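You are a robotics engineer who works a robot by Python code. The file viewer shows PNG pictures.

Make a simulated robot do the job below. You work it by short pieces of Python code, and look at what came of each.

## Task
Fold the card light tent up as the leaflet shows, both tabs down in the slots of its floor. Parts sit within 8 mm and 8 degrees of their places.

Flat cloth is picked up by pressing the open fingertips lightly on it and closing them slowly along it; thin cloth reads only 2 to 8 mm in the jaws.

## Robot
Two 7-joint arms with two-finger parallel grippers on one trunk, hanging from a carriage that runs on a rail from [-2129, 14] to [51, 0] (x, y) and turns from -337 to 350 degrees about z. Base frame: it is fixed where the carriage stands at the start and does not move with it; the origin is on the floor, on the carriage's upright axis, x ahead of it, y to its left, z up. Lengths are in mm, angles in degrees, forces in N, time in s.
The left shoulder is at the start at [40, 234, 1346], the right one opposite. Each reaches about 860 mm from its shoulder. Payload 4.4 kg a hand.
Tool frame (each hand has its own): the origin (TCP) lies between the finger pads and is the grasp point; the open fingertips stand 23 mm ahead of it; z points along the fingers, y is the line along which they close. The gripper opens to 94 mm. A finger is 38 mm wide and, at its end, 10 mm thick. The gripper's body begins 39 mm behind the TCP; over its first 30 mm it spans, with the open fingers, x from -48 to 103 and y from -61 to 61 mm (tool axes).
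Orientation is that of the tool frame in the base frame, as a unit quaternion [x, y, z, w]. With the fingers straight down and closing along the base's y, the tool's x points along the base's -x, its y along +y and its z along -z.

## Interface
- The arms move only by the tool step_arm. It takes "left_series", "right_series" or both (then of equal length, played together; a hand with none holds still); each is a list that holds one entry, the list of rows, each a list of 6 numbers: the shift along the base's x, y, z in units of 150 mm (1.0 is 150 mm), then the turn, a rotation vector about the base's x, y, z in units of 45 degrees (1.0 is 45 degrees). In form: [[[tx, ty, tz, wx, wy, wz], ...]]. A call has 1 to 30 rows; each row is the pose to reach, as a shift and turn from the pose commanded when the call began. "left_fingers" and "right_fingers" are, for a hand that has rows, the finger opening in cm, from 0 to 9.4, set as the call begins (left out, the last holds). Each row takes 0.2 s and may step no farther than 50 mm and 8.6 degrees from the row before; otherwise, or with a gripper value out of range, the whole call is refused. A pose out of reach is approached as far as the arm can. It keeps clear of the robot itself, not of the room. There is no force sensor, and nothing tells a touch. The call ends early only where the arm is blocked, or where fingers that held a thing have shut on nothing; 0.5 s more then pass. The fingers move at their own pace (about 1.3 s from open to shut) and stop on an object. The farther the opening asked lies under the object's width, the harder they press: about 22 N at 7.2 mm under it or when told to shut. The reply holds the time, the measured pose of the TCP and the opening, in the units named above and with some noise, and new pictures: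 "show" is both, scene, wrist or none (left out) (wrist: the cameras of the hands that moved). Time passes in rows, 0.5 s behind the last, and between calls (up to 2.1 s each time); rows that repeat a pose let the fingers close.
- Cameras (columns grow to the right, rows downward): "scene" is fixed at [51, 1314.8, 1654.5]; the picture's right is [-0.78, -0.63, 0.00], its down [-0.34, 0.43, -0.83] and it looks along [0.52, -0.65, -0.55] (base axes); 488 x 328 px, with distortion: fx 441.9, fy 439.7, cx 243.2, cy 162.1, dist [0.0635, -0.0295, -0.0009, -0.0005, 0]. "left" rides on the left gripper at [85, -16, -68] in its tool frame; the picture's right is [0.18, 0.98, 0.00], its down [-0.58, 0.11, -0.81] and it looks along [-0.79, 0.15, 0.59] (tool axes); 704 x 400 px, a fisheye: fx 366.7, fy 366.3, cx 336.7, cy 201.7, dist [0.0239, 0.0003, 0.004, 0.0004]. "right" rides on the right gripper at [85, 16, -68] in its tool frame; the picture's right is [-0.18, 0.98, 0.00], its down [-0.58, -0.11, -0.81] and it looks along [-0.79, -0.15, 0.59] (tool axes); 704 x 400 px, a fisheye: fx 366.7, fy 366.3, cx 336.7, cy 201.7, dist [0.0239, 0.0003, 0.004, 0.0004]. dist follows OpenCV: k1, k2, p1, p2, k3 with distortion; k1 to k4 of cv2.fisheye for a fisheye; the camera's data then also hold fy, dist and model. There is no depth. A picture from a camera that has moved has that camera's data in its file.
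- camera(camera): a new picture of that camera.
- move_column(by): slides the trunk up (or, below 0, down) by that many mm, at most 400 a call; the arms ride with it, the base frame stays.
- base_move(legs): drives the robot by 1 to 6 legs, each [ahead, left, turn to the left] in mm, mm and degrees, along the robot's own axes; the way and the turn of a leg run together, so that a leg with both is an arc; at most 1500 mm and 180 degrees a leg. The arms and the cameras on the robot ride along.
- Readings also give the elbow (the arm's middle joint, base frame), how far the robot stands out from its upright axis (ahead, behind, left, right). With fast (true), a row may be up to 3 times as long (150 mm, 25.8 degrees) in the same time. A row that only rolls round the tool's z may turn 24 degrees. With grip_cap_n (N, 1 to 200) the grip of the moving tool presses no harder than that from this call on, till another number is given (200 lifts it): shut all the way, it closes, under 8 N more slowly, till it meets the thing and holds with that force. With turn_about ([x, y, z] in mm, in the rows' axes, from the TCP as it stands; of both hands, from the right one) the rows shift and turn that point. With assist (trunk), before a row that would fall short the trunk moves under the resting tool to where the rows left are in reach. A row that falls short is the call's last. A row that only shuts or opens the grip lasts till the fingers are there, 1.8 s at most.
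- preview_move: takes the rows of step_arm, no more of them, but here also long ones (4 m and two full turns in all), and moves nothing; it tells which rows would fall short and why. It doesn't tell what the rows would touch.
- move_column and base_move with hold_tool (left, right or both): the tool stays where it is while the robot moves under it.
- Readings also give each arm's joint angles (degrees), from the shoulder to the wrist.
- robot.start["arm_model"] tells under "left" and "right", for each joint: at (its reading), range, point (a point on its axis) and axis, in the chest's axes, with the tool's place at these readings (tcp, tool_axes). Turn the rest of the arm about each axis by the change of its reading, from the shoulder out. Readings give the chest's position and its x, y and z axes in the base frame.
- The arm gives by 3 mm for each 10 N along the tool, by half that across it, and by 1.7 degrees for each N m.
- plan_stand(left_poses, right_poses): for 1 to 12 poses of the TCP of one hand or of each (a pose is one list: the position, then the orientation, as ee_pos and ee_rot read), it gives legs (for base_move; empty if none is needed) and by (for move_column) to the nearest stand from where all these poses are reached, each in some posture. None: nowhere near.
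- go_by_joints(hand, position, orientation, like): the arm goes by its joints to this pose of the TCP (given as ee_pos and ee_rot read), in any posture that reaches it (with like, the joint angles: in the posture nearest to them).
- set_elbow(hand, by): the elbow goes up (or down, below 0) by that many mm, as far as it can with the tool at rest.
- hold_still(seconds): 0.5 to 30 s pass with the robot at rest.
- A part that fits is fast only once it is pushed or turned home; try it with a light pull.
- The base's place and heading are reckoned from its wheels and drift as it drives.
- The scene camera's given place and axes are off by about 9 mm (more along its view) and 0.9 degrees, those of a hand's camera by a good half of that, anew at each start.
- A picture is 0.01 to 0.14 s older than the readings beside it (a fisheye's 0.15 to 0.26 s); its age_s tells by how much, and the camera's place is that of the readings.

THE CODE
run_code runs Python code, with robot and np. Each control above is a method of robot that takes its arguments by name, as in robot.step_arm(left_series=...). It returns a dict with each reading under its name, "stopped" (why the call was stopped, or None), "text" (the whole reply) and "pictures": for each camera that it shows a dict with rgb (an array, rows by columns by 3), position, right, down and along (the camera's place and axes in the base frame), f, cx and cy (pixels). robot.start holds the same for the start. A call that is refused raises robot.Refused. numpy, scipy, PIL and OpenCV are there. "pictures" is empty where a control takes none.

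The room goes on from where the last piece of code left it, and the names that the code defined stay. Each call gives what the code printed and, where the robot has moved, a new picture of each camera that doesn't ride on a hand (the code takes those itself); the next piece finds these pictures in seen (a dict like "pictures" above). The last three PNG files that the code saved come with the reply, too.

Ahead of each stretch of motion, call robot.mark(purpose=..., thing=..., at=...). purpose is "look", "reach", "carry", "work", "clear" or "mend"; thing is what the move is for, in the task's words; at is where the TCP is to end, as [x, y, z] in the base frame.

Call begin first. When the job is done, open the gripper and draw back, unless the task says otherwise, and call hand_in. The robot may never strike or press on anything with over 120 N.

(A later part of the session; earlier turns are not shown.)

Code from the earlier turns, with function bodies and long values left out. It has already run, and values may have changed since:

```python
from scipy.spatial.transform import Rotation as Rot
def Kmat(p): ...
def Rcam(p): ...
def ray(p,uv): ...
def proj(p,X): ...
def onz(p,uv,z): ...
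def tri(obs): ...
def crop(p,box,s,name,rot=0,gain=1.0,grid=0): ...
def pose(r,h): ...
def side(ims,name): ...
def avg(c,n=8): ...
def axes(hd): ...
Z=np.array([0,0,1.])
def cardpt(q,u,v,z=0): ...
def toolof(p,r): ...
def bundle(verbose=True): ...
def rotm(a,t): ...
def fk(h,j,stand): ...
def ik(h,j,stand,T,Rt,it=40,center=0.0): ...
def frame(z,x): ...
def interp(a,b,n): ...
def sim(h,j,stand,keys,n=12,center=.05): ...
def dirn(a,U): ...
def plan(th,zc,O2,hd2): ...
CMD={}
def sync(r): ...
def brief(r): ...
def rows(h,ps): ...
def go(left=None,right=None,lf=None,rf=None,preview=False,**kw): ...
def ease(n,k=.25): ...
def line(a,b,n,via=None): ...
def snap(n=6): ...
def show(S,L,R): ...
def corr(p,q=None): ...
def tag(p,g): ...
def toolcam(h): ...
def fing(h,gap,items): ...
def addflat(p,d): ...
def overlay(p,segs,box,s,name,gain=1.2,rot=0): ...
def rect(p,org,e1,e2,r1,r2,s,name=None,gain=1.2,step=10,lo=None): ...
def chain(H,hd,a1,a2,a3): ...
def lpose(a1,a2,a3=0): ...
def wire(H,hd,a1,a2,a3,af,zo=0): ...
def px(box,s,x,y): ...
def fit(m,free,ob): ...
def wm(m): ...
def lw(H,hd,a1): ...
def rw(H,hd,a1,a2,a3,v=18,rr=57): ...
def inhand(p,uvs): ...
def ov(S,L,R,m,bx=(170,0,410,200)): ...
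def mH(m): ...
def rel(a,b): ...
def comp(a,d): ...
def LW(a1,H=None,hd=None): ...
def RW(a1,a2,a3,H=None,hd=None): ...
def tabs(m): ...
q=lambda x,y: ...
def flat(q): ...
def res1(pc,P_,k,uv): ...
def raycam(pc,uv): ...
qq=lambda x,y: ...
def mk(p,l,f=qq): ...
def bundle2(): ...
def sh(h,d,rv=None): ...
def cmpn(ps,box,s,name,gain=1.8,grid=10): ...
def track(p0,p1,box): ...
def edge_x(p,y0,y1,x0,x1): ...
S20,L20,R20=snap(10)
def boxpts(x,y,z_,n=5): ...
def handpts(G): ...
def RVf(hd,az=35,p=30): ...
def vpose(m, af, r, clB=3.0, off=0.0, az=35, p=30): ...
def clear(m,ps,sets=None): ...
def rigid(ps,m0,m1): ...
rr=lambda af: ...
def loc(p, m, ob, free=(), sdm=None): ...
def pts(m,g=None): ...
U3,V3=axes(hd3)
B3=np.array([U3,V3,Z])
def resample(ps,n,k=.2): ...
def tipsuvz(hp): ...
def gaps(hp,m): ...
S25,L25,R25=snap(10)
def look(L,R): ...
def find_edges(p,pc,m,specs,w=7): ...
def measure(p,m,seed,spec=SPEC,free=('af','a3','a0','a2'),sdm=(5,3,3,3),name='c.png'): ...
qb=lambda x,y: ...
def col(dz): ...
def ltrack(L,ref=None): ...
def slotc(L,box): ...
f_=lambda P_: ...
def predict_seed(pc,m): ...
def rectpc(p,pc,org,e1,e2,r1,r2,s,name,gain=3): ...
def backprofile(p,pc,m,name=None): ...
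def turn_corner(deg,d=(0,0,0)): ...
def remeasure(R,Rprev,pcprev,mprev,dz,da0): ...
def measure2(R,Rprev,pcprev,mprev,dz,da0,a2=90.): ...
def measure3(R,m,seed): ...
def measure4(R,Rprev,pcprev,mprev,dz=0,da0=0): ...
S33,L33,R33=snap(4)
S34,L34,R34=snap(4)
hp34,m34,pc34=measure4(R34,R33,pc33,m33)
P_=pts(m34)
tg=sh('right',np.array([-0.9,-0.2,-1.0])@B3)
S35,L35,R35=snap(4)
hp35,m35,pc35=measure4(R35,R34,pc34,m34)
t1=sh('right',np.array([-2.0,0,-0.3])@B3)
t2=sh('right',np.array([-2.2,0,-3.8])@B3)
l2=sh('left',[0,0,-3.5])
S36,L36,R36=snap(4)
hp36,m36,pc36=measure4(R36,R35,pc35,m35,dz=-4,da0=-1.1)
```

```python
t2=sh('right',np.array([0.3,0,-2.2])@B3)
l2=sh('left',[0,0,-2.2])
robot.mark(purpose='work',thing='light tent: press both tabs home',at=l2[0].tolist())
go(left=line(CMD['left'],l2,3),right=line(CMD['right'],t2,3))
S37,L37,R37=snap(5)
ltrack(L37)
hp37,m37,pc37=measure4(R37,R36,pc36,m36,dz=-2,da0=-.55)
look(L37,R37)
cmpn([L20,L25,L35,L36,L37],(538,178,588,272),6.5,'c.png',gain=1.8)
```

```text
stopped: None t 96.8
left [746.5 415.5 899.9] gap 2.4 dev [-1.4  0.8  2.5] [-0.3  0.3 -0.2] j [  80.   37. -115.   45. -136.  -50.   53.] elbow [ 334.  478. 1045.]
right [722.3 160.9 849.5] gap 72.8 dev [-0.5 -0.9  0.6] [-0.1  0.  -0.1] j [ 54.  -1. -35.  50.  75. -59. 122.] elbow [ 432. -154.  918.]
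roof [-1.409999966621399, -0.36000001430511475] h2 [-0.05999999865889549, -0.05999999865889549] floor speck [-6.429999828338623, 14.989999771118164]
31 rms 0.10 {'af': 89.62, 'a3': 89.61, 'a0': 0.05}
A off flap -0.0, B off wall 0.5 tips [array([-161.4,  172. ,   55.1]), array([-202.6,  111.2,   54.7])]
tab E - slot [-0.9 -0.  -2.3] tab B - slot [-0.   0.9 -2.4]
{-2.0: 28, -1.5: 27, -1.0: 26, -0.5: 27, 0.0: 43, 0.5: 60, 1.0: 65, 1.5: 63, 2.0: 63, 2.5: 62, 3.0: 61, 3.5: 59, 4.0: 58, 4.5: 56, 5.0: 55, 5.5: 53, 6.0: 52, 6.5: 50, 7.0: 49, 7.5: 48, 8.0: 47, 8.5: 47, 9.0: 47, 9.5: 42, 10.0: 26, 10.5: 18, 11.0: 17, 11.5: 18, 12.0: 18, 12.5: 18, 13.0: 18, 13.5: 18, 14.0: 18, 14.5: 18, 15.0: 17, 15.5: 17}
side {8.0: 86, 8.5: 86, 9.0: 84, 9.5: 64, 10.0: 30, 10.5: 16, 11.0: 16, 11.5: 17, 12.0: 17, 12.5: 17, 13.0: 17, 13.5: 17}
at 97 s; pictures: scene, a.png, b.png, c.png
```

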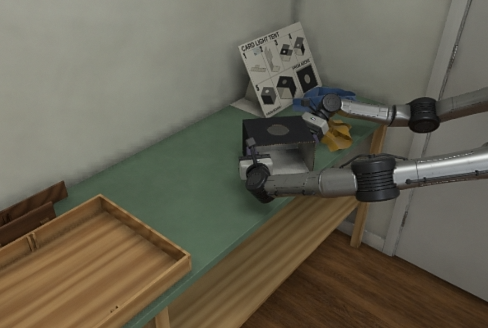

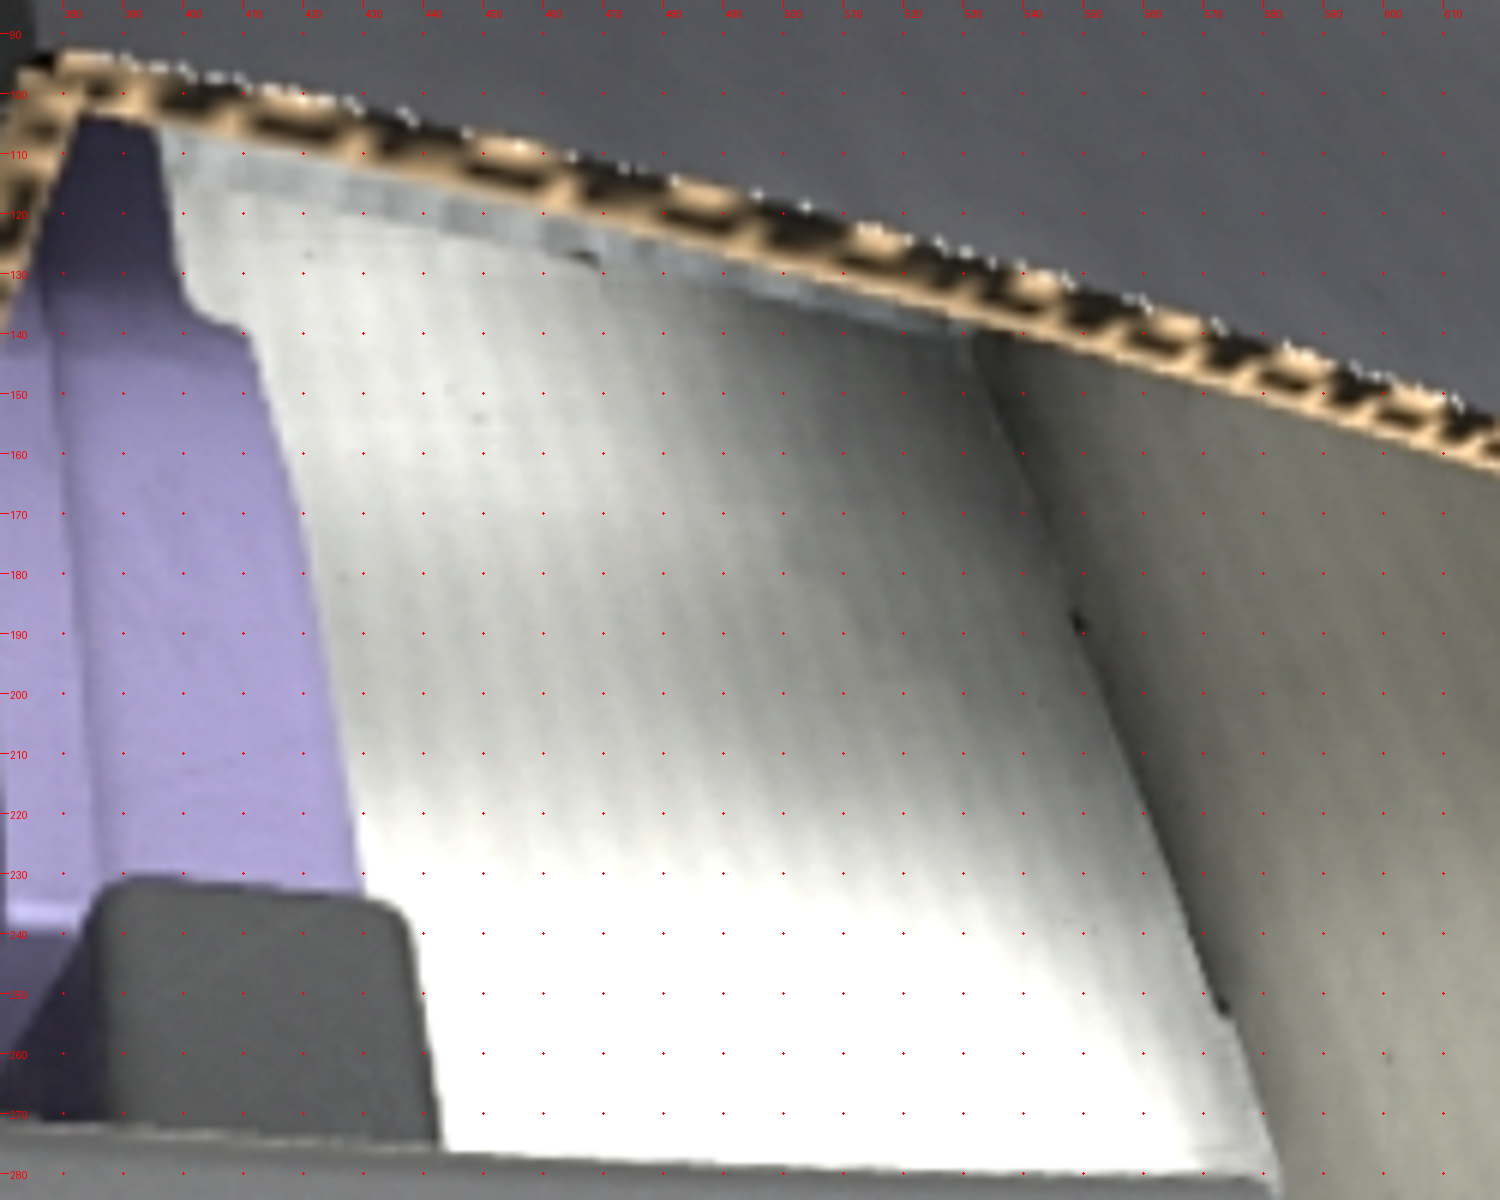

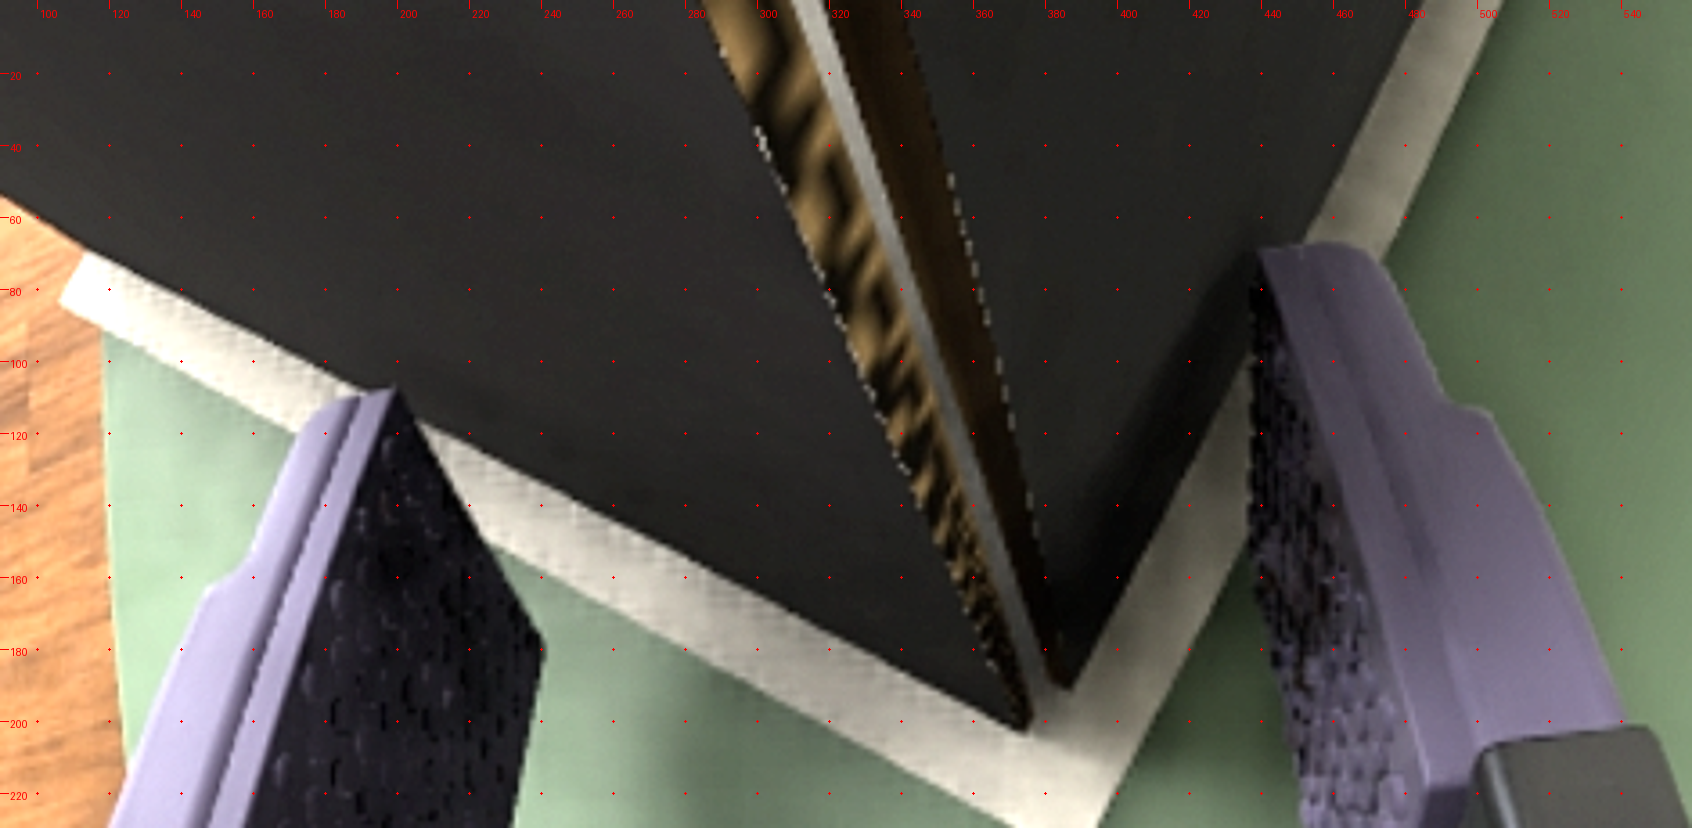

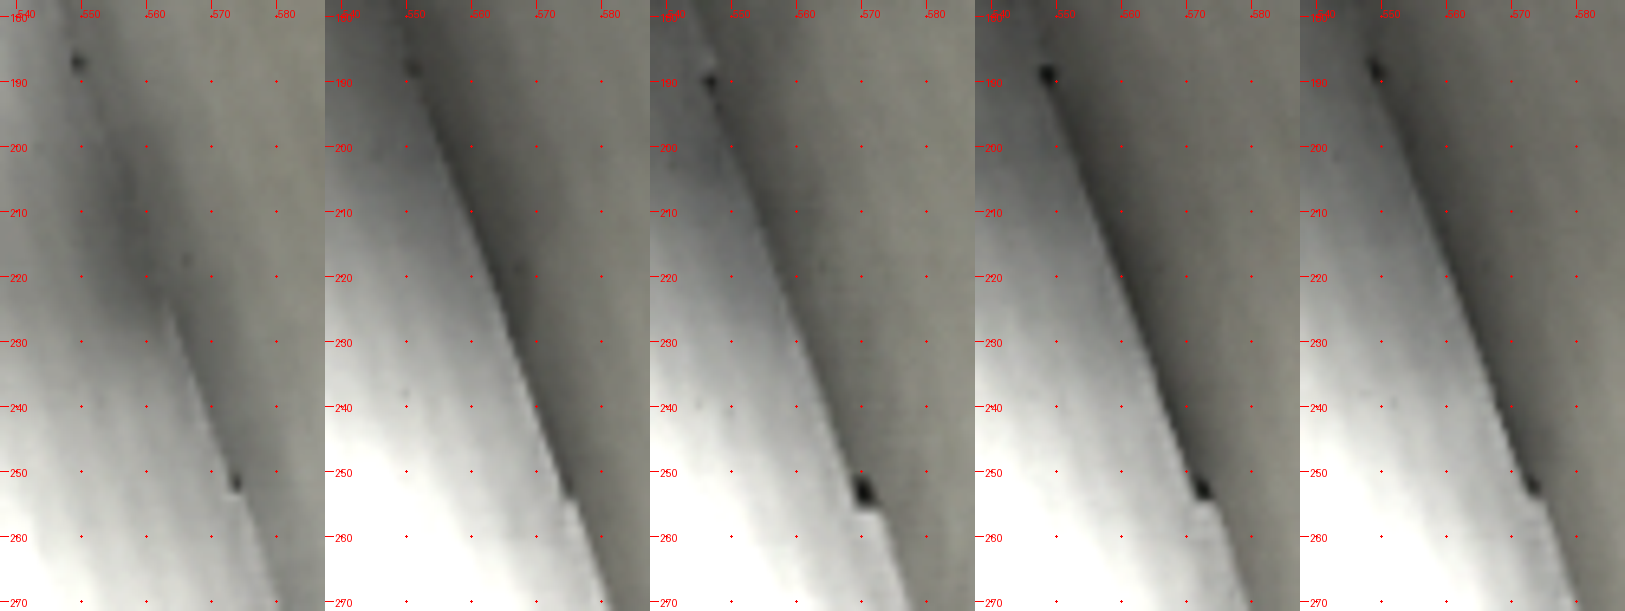

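```python
t0,Rr=CMD['right']
off=hp37[0]-t0; print('cam-based hand offset',off, np.degrees(Rot.from_matrix(hp37[1]@Rr.T).as_rotvec()))
hv=Rr[:,2].copy();hv[2]=0;hv/=np.linalg.norm(hv)
from scipy.interpolate import CubicSpline, PchipInterpolator
endp=t0+np.array([28,-22,119])@B3
W=np.array([t0,t0-9*hv+1*Z,t0-17*hv+25*Z,t0-14*hv+85*Z,t0-2*hv+120*Z,t0+17*hv+129*Z,endp-2*hv+6*Z,endp])
s_=np.r_[0,np.cumsum(np.linalg.norm(np.diff(W,axis=0),axis=1))];s_/=s_[-1]
sp=PchipInterpolator(s_,W)
path=[(sp(s),Rr) for s in ease(13)]
for p in path: print(np.round(B3@(p[0]-t0),1),clear(m37,(p[0]+off,hp37[1])))
go(right=path,preview=True)
```

```text
cam-based hand offset [ 2.5 -3.6  2.6] [ 0.3 -0.3  0. ]
[-2.7  1.8  0.1] {'roof-A': 58.3, 'roof-B': 67.3, 'roof-body': 8.6, 'w2-A': 20.2, 'w2-B': 2.3, 'w2-body': 8.6, 'flap-A': 0.4, 'flap-B': 49.1, 'flap-body': 10.2, 'zmin': 823.0, 'z over cloth': 836.0}
[-8.3  5.6  1.6] {'roof-A': 60.4, 'roof-B': 69.2, 'roof-body': 14.8, 'w2-A': 20.3, 'w2-B': 7.9, 'w2-body': 14.8, 'flap-A': 4.2, 'flap-B': 49.1, 'flap-body': 16.8, 'zmin': 825.0, 'z over cloth': 837.0}
[-13.    8.8  14.4] {'roof-A': 52.6, 'roof-B': 61.4, 'roof-body': 25.9, 'w2-A': 20.2, 'w2-B': 12.6, 'w2-body': 25.9, 'flap-A': 7.4, 'flap-B': 49.0, 'flap-body': 28.0, 'zmin': 838.0, 'z over cloth': 850.0}
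[-14.    9.5  33.3] {'roof-A': 38.6, 'roof-B': 46.2, 'roof-body': 35.7, 'w2-A': 20.2, 'w2-B': 13.8, 'w2-body': 34.5, 'flap-A': 8.2, 'flap-B': 48.9, 'flap-body': 36.9, 'zmin': 857.0, 'z over cloth': 869.0}
[-13.6   9.2  51.5] {'roof-A': 25.5, 'roof-B': 31.0, 'roof-body': 35.1, 'w2-A': 20.1, 'w2-B': 13.5, 'w2-body': 35.1, 'flap-A': 8.0, 'flap-B': 48.8, 'flap-body': 37.4, 'zmin': 875.0, 'z over cloth': 887.0}
[-12.7   8.6  69.7] {'roof-A': 12.3, 'roof-B': 16.4, 'roof-body': 41.8, 'w2-A': 20.0, 'w2-B': 12.7, 'w2-body': 41.8, 'flap-A': 7.6, 'flap-B': 48.7, 'flap-body': 44.0, 'zmin': 893.0, 'z over cloth': 905.0}
[-11.4   7.7  87.6] {'roof-A': 9.4, 'roof-B': 13.3, 'roof-body': 49.3, 'w2-A': 20.2, 'w2-B': 13.3, 'w2-body': 49.3, 'flap-A': 9.4, 'flap-B': 48.6, 'flap-body': 51.4, 'zmin': 911.0, 'z over cloth': 923.0}
[ -7.6   5.1 106.5] {'roof-A': 12.3, 'roof-B': 17.9, 'roof-body': 54.7, 'w2-A': 20.3, 'w2-B': 17.9, 'w2-body': 54.7, 'flap-A': 12.3, 'flap-B': 48.5, 'flap-body': 56.8, 'zmin': 930.0, 'z over cloth': 942.0}
[ -0.9   0.6 121. ] {'roof-A': 12.7, 'roof-B': 18.0, 'roof-body': 55.0, 'w2-A': 23.5, 'w2-B': 18.0, 'w2-body': 55.0, 'flap-A': 12.7, 'flap-B': 49.6, 'flap-body': 57.0, 'zmin': 944.0, 'z over cloth': 962.0}
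[ 13.   -8.6 128.9] {'roof-A': 14.5, 'roof-B': 14.5, 'roof-body': 48.2, 'w2-A': 33.6, 'w2-B': 14.5, 'w2-body': 48.2, 'flap-A': 14.5, 'flap-B': 54.7, 'flap-body': 49.7, 'zmin': 952.0, 'z over cloth': 976.0}
[ 23.9 -18.6 126.8] {'roof-A': 12.2, 'roof-B': 11.7, 'roof-body': 38.9, 'w2-A': 36.8, 'w2-B': 11.8, 'w2-body': 38.9, 'flap-A': 12.2, 'flap-B': 59.4, 'flap-body': 40.0, 'zmin': 950.0, 'z over cloth': 984.0}
[ 27.4 -21.7 122.2] {'roof-A': 7.5, 'roof-B': 7.1, 'roof-body': 33.0, 'w2-A': 35.1, 'w2-B': 8.3, 'w2-body': 33.0, 'flap-A': 7.9, 'flap-B': 58.9, 'flap-body': 33.9, 'zmin': 946.0, 'z over cloth': 980.0}
[ 28. -22. 119.] {'roof-A': 4.4, 'roof-B': 3.9, 'roof-body': 29.8, 'w2-A': 33.2, 'w2-B': 6.1, 'w2-body': 29.8, 'flap-A': 4.9, 'flap-B': 57.7, 'flap-body': 30.8, 'zmin': 942.0, 'z over cloth': 977.0}
every row is in reach
at 97 s; pictures: scene
```

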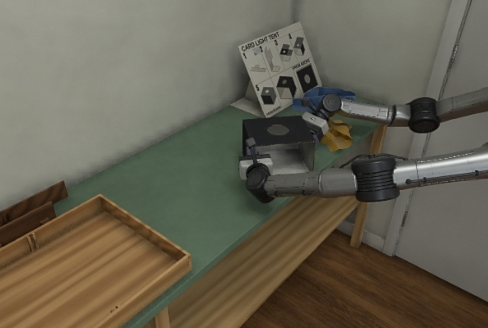

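```python
robot.mark(purpose='reach',thing='light tent roof above the two tabs',at=endp.tolist())
go(right=path)
S38,L38,R38=snap(4)
ltrack(L38)
show(S38,L38,R38)
crop(L38,(370,85,620,285),6,'b.png',gain=1.8,grid=10)
```

```text
stopped: None t 99.7
left [746.5 415.5 899.8] gap 2.4 dev [-1.4  0.8  2.4] [-0.3  0.2 -0.1] j [  80.   37. -115.   45. -136.  -50.   53.] elbow [ 334.  478. 1045.]
right [725.9 197.9 968.6] gap 72.8 dev [1.3 0.5 0.7] [-0.1  0.1 -0. ] j [ 64.  -4. -36.  52.  73. -64. 134.] elbow [ 453. -135.  970.]
roof [-1.2999999523162842, -0.5400000214576721] h2 [0.019999999552965164, -0.11999999731779099] floor speck [-6.570000171661377, 14.5600004196167]
at 100 s; pictures: scene, a.png, c.png, b.png
```

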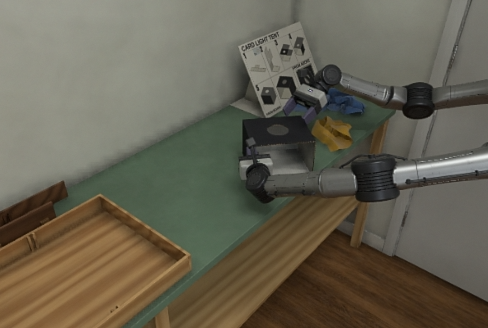

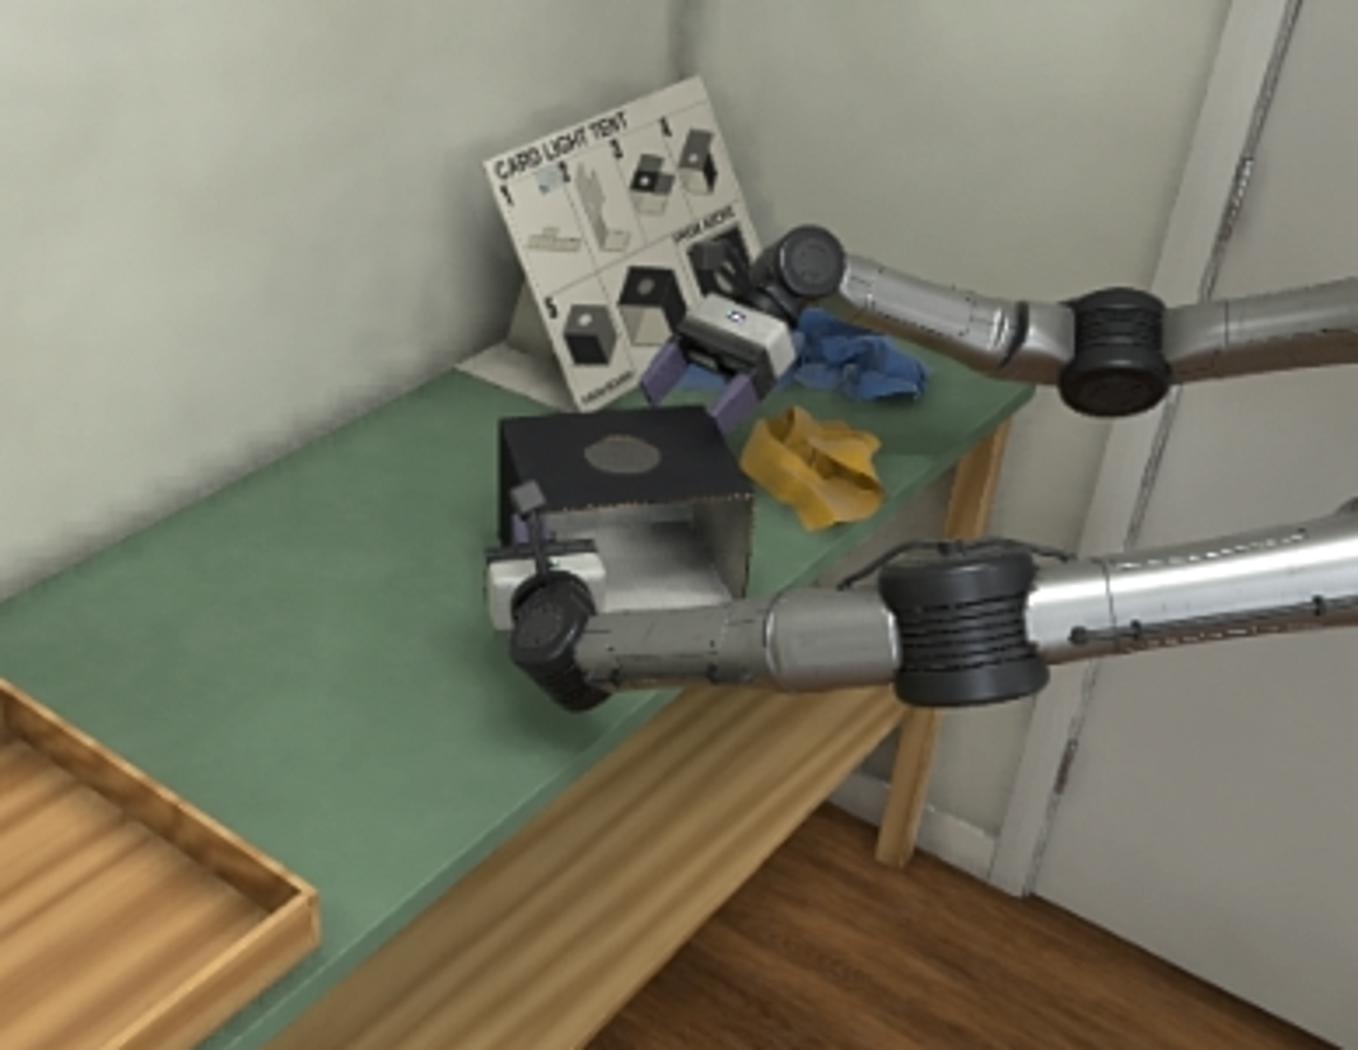

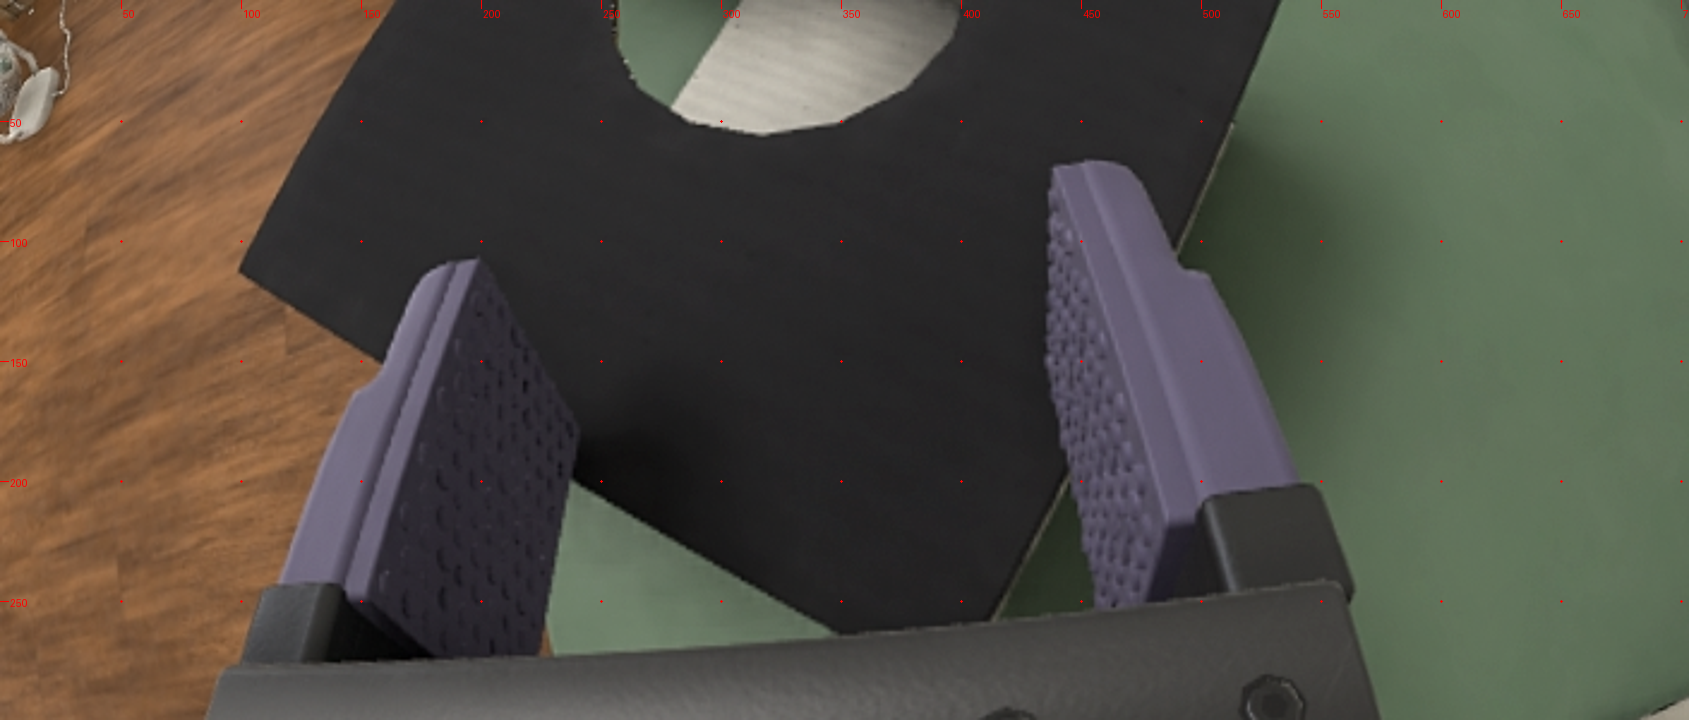

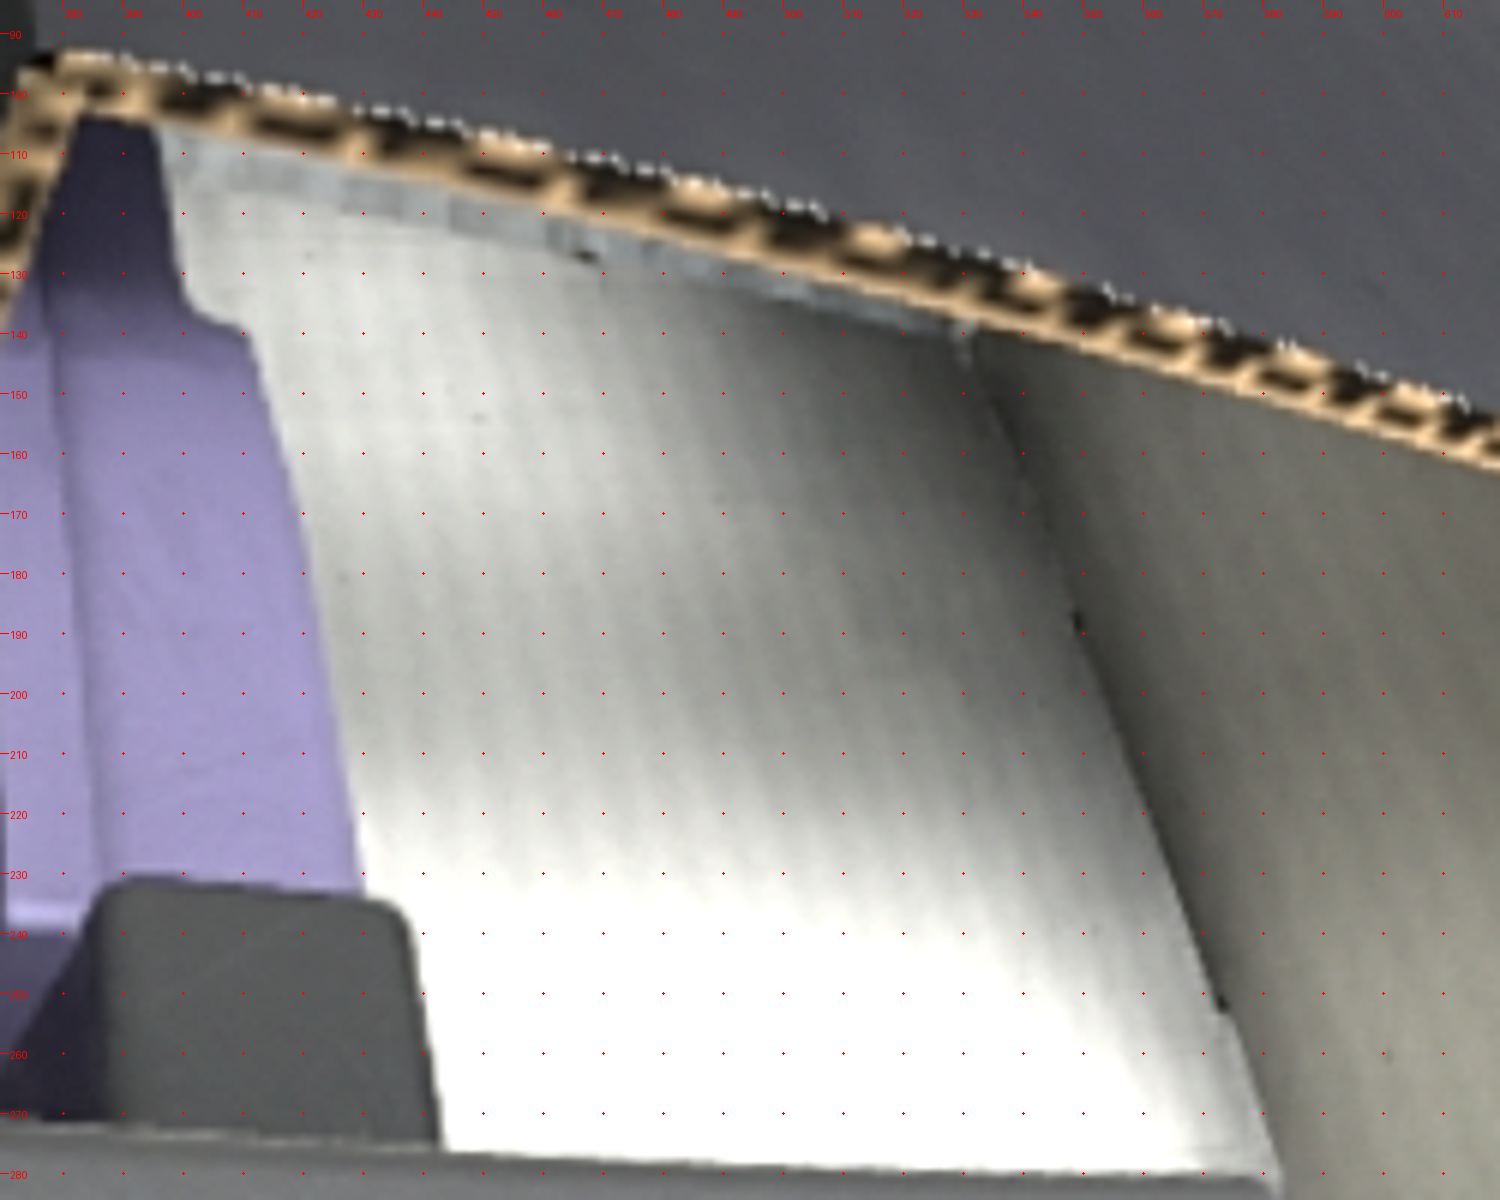

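```python
tg=sh('right',np.array([1.0,0,-6.3])@B3)
robot.mark(purpose='work',thing='light tent: press both tabs home',at=tg[0].tolist())
go(right=line(CMD['right'],tg,4,via=[CMD['right'][0]+np.array([1.0,0,-2])@B3]))
S39,L39,R39=snap(4)
ltrack(L39)
print(track(R38,R39,(88,100,118,125)),track(R38,R39,(300,40,340,65)))
cmpn([L20,L25,L38,L39],(538,178,588,272),8,'c.png',gain=1.8)
crop(L39,(370,85,620,285),6,'b.png',gain=1.8,grid=10)
print(R38['position'],R39['position'])
```

```text
stopped: None t 100.7
left [746.4 415.3 899.8] gap 2.4 dev [-1.5  0.6  2.4] [-0.2  0.1 -0.2] j [  80.   37. -115.   45. -136.  -50.   53.] elbow [ 334.  478. 1045.]
right [725.5 197.3 965.8] gap 72.8 dev [ 0.3 -0.8  4.2] [ 0.1 -0.   0. ] j [ 63.  -4. -36.  52.  73. -63. 134.] elbow [ 456. -135.  971.]
roof [-1.1699999570846558, -0.46000000834465027] h2 [0.17000000178813934, -0.07000000029802322] floor speck [-6.369999885559082, 14.300000190734863]
[-8.510000228881836, -0.17000000178813934] [-4.940000057220459, -3.049999952316284]
[ 738.7  179.3 1077.2] [ 739.2  178.9 1072.8]
at 101 s; pictures: scene, c.png, b.png
```

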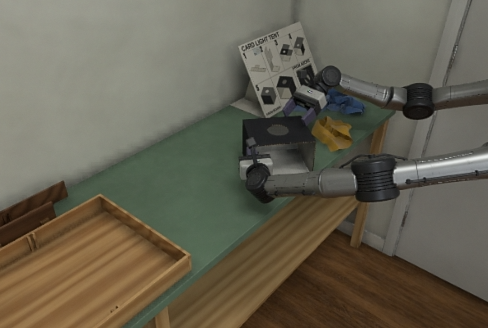

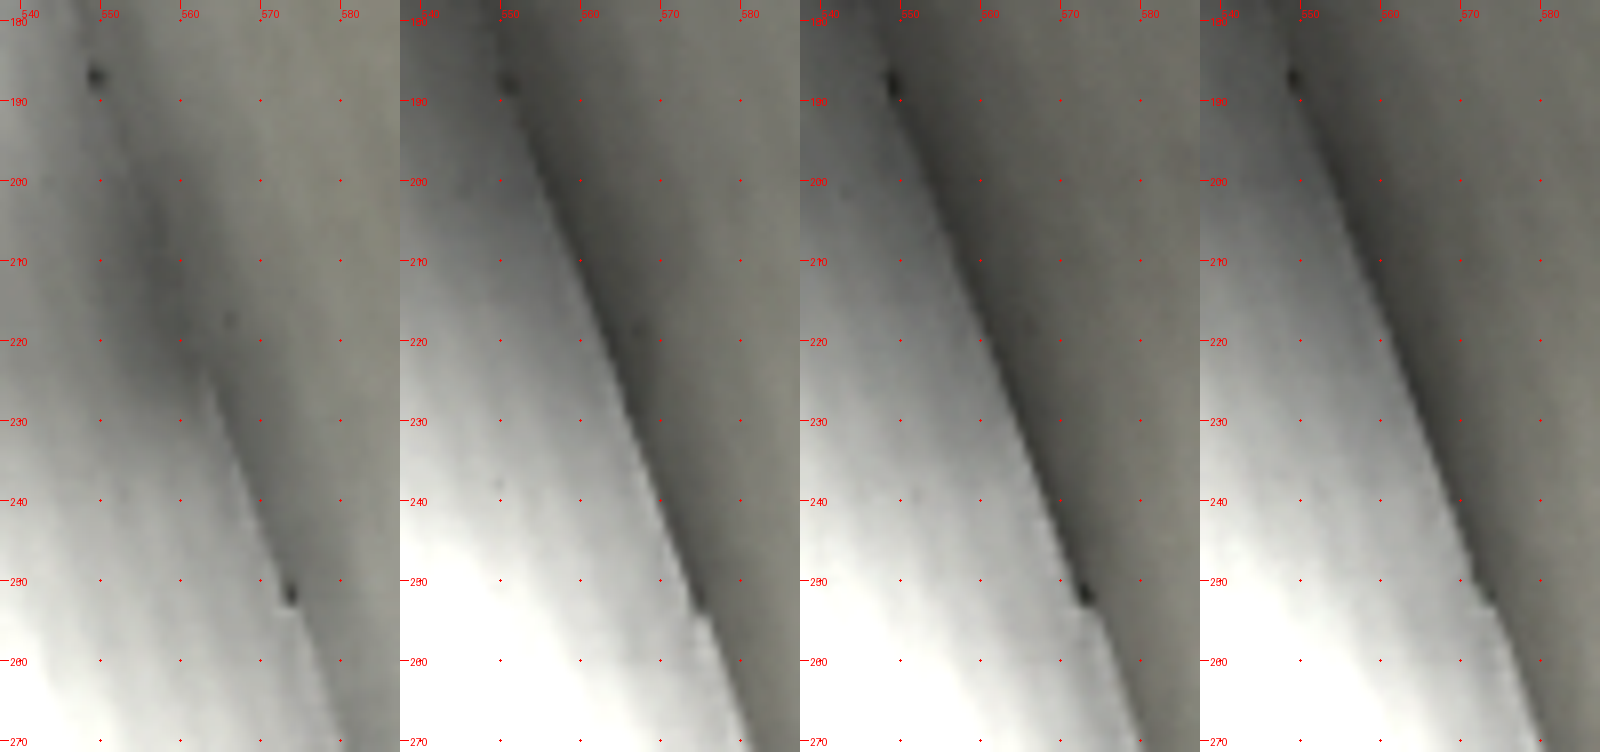

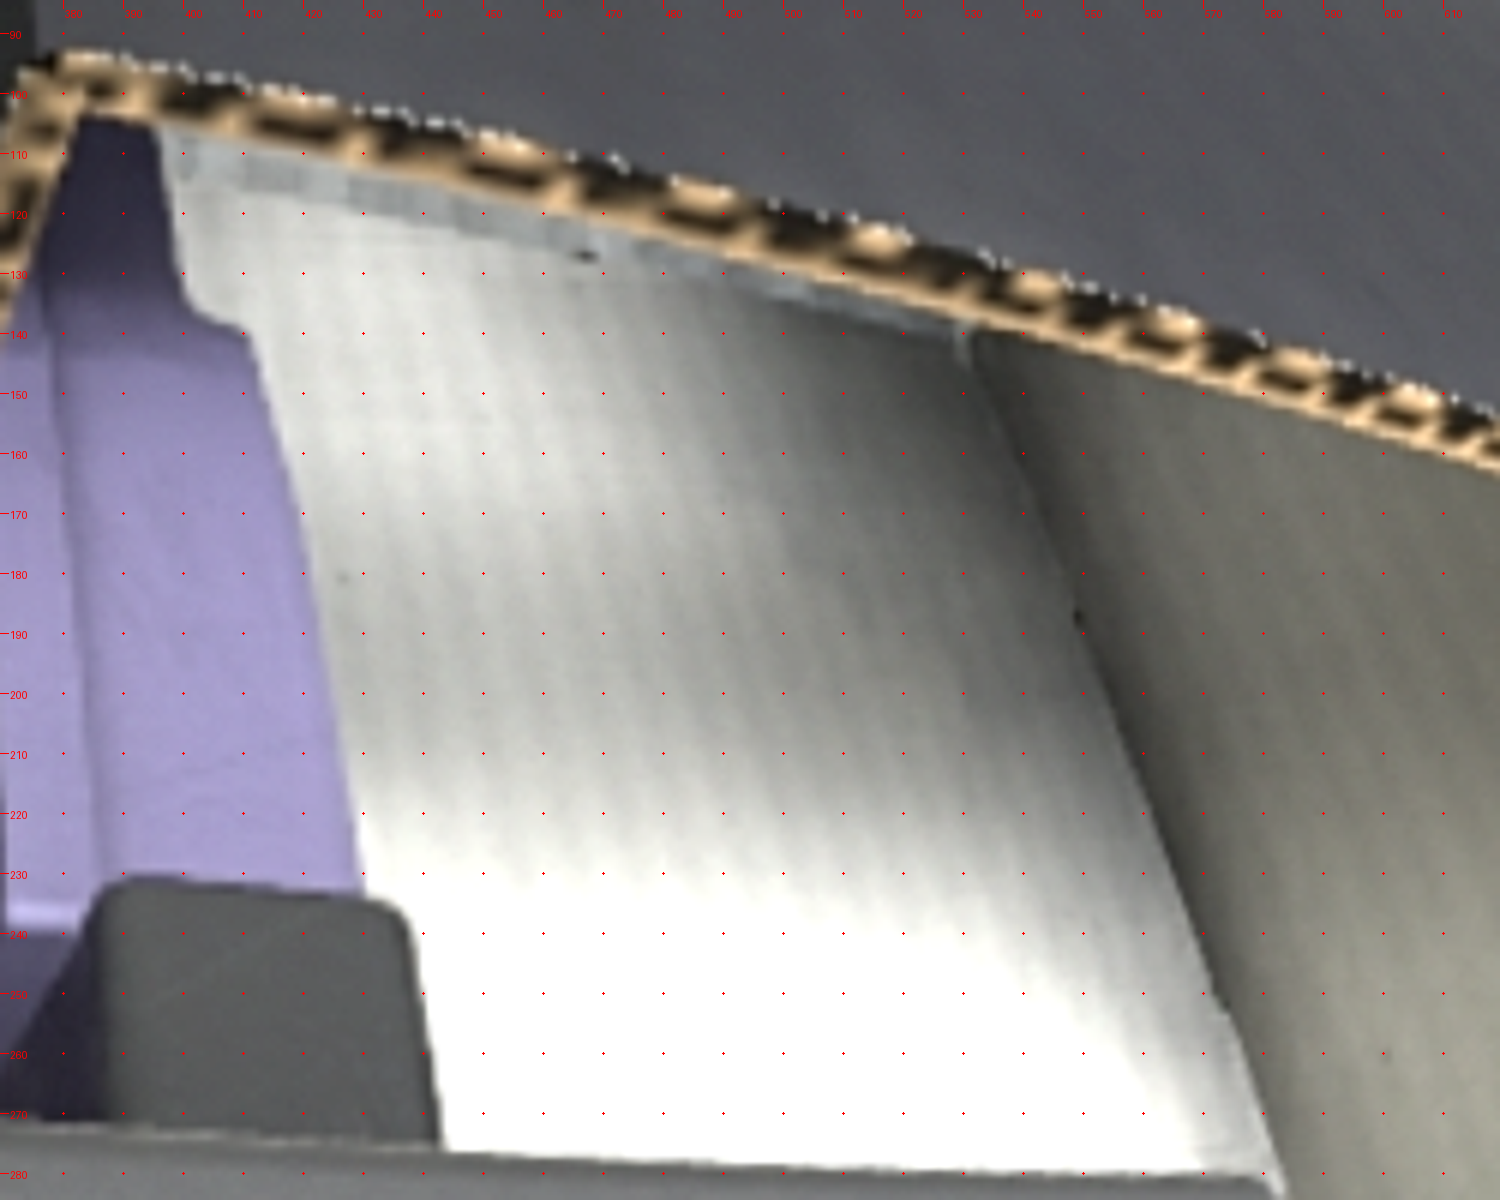

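```python
l0=CMD['left'];l1=sh('left',np.array([0,0,1.3])@B3)
l2=sh('left',np.array([0,-95,8])@B3)
lp=[l1]*3+line(l1,l2,7,via=[l1[0]-50*V3])
r1=sh('right',[0,0,3.8])
rp=[CMD['right']]*7+line(CMD['right'],r1,3)
go(left=lp,right=rp,preview=True)
robot.mark(purpose='clear',thing='light tent wall',at=l2[0].tolist())
go(left=lp,right=rp,lf=4.0)
S40,L40,R40=snap(4)
print(track(R39,R40,(80,100,110,125)),track(R39,R40,(295,38,335,62)))
print(R39['position'],R40['position'])
show(S40,L40,R40)
```

```text
every row is in reach
stopped: None t 103.1
left [675.5 478.8 907.7] gap 40.1 dev [-0.7  1.8  2.3] [-0.1  0.1 -0.1] j [  82.   51. -117.   59. -138.  -51.   50.] elbow [ 267.  541. 1063.]
right [725.9 197.6 966. ] gap 72.8 dev [ 0.7 -0.5  0.6] [0. 0. 0.] j [ 64.  -4. -36.  52.  73. -64. 134.] elbow [ 455. -136.  970.]
[0.3400000035762787, -0.009999999776482582] [0.7400000095367432, 0.5600000023841858]
[ 739.2  178.9 1072.8] [ 738.4  180.1 1074. ]
at 103 s; pictures: scene, a.png, b.png, c.png
```

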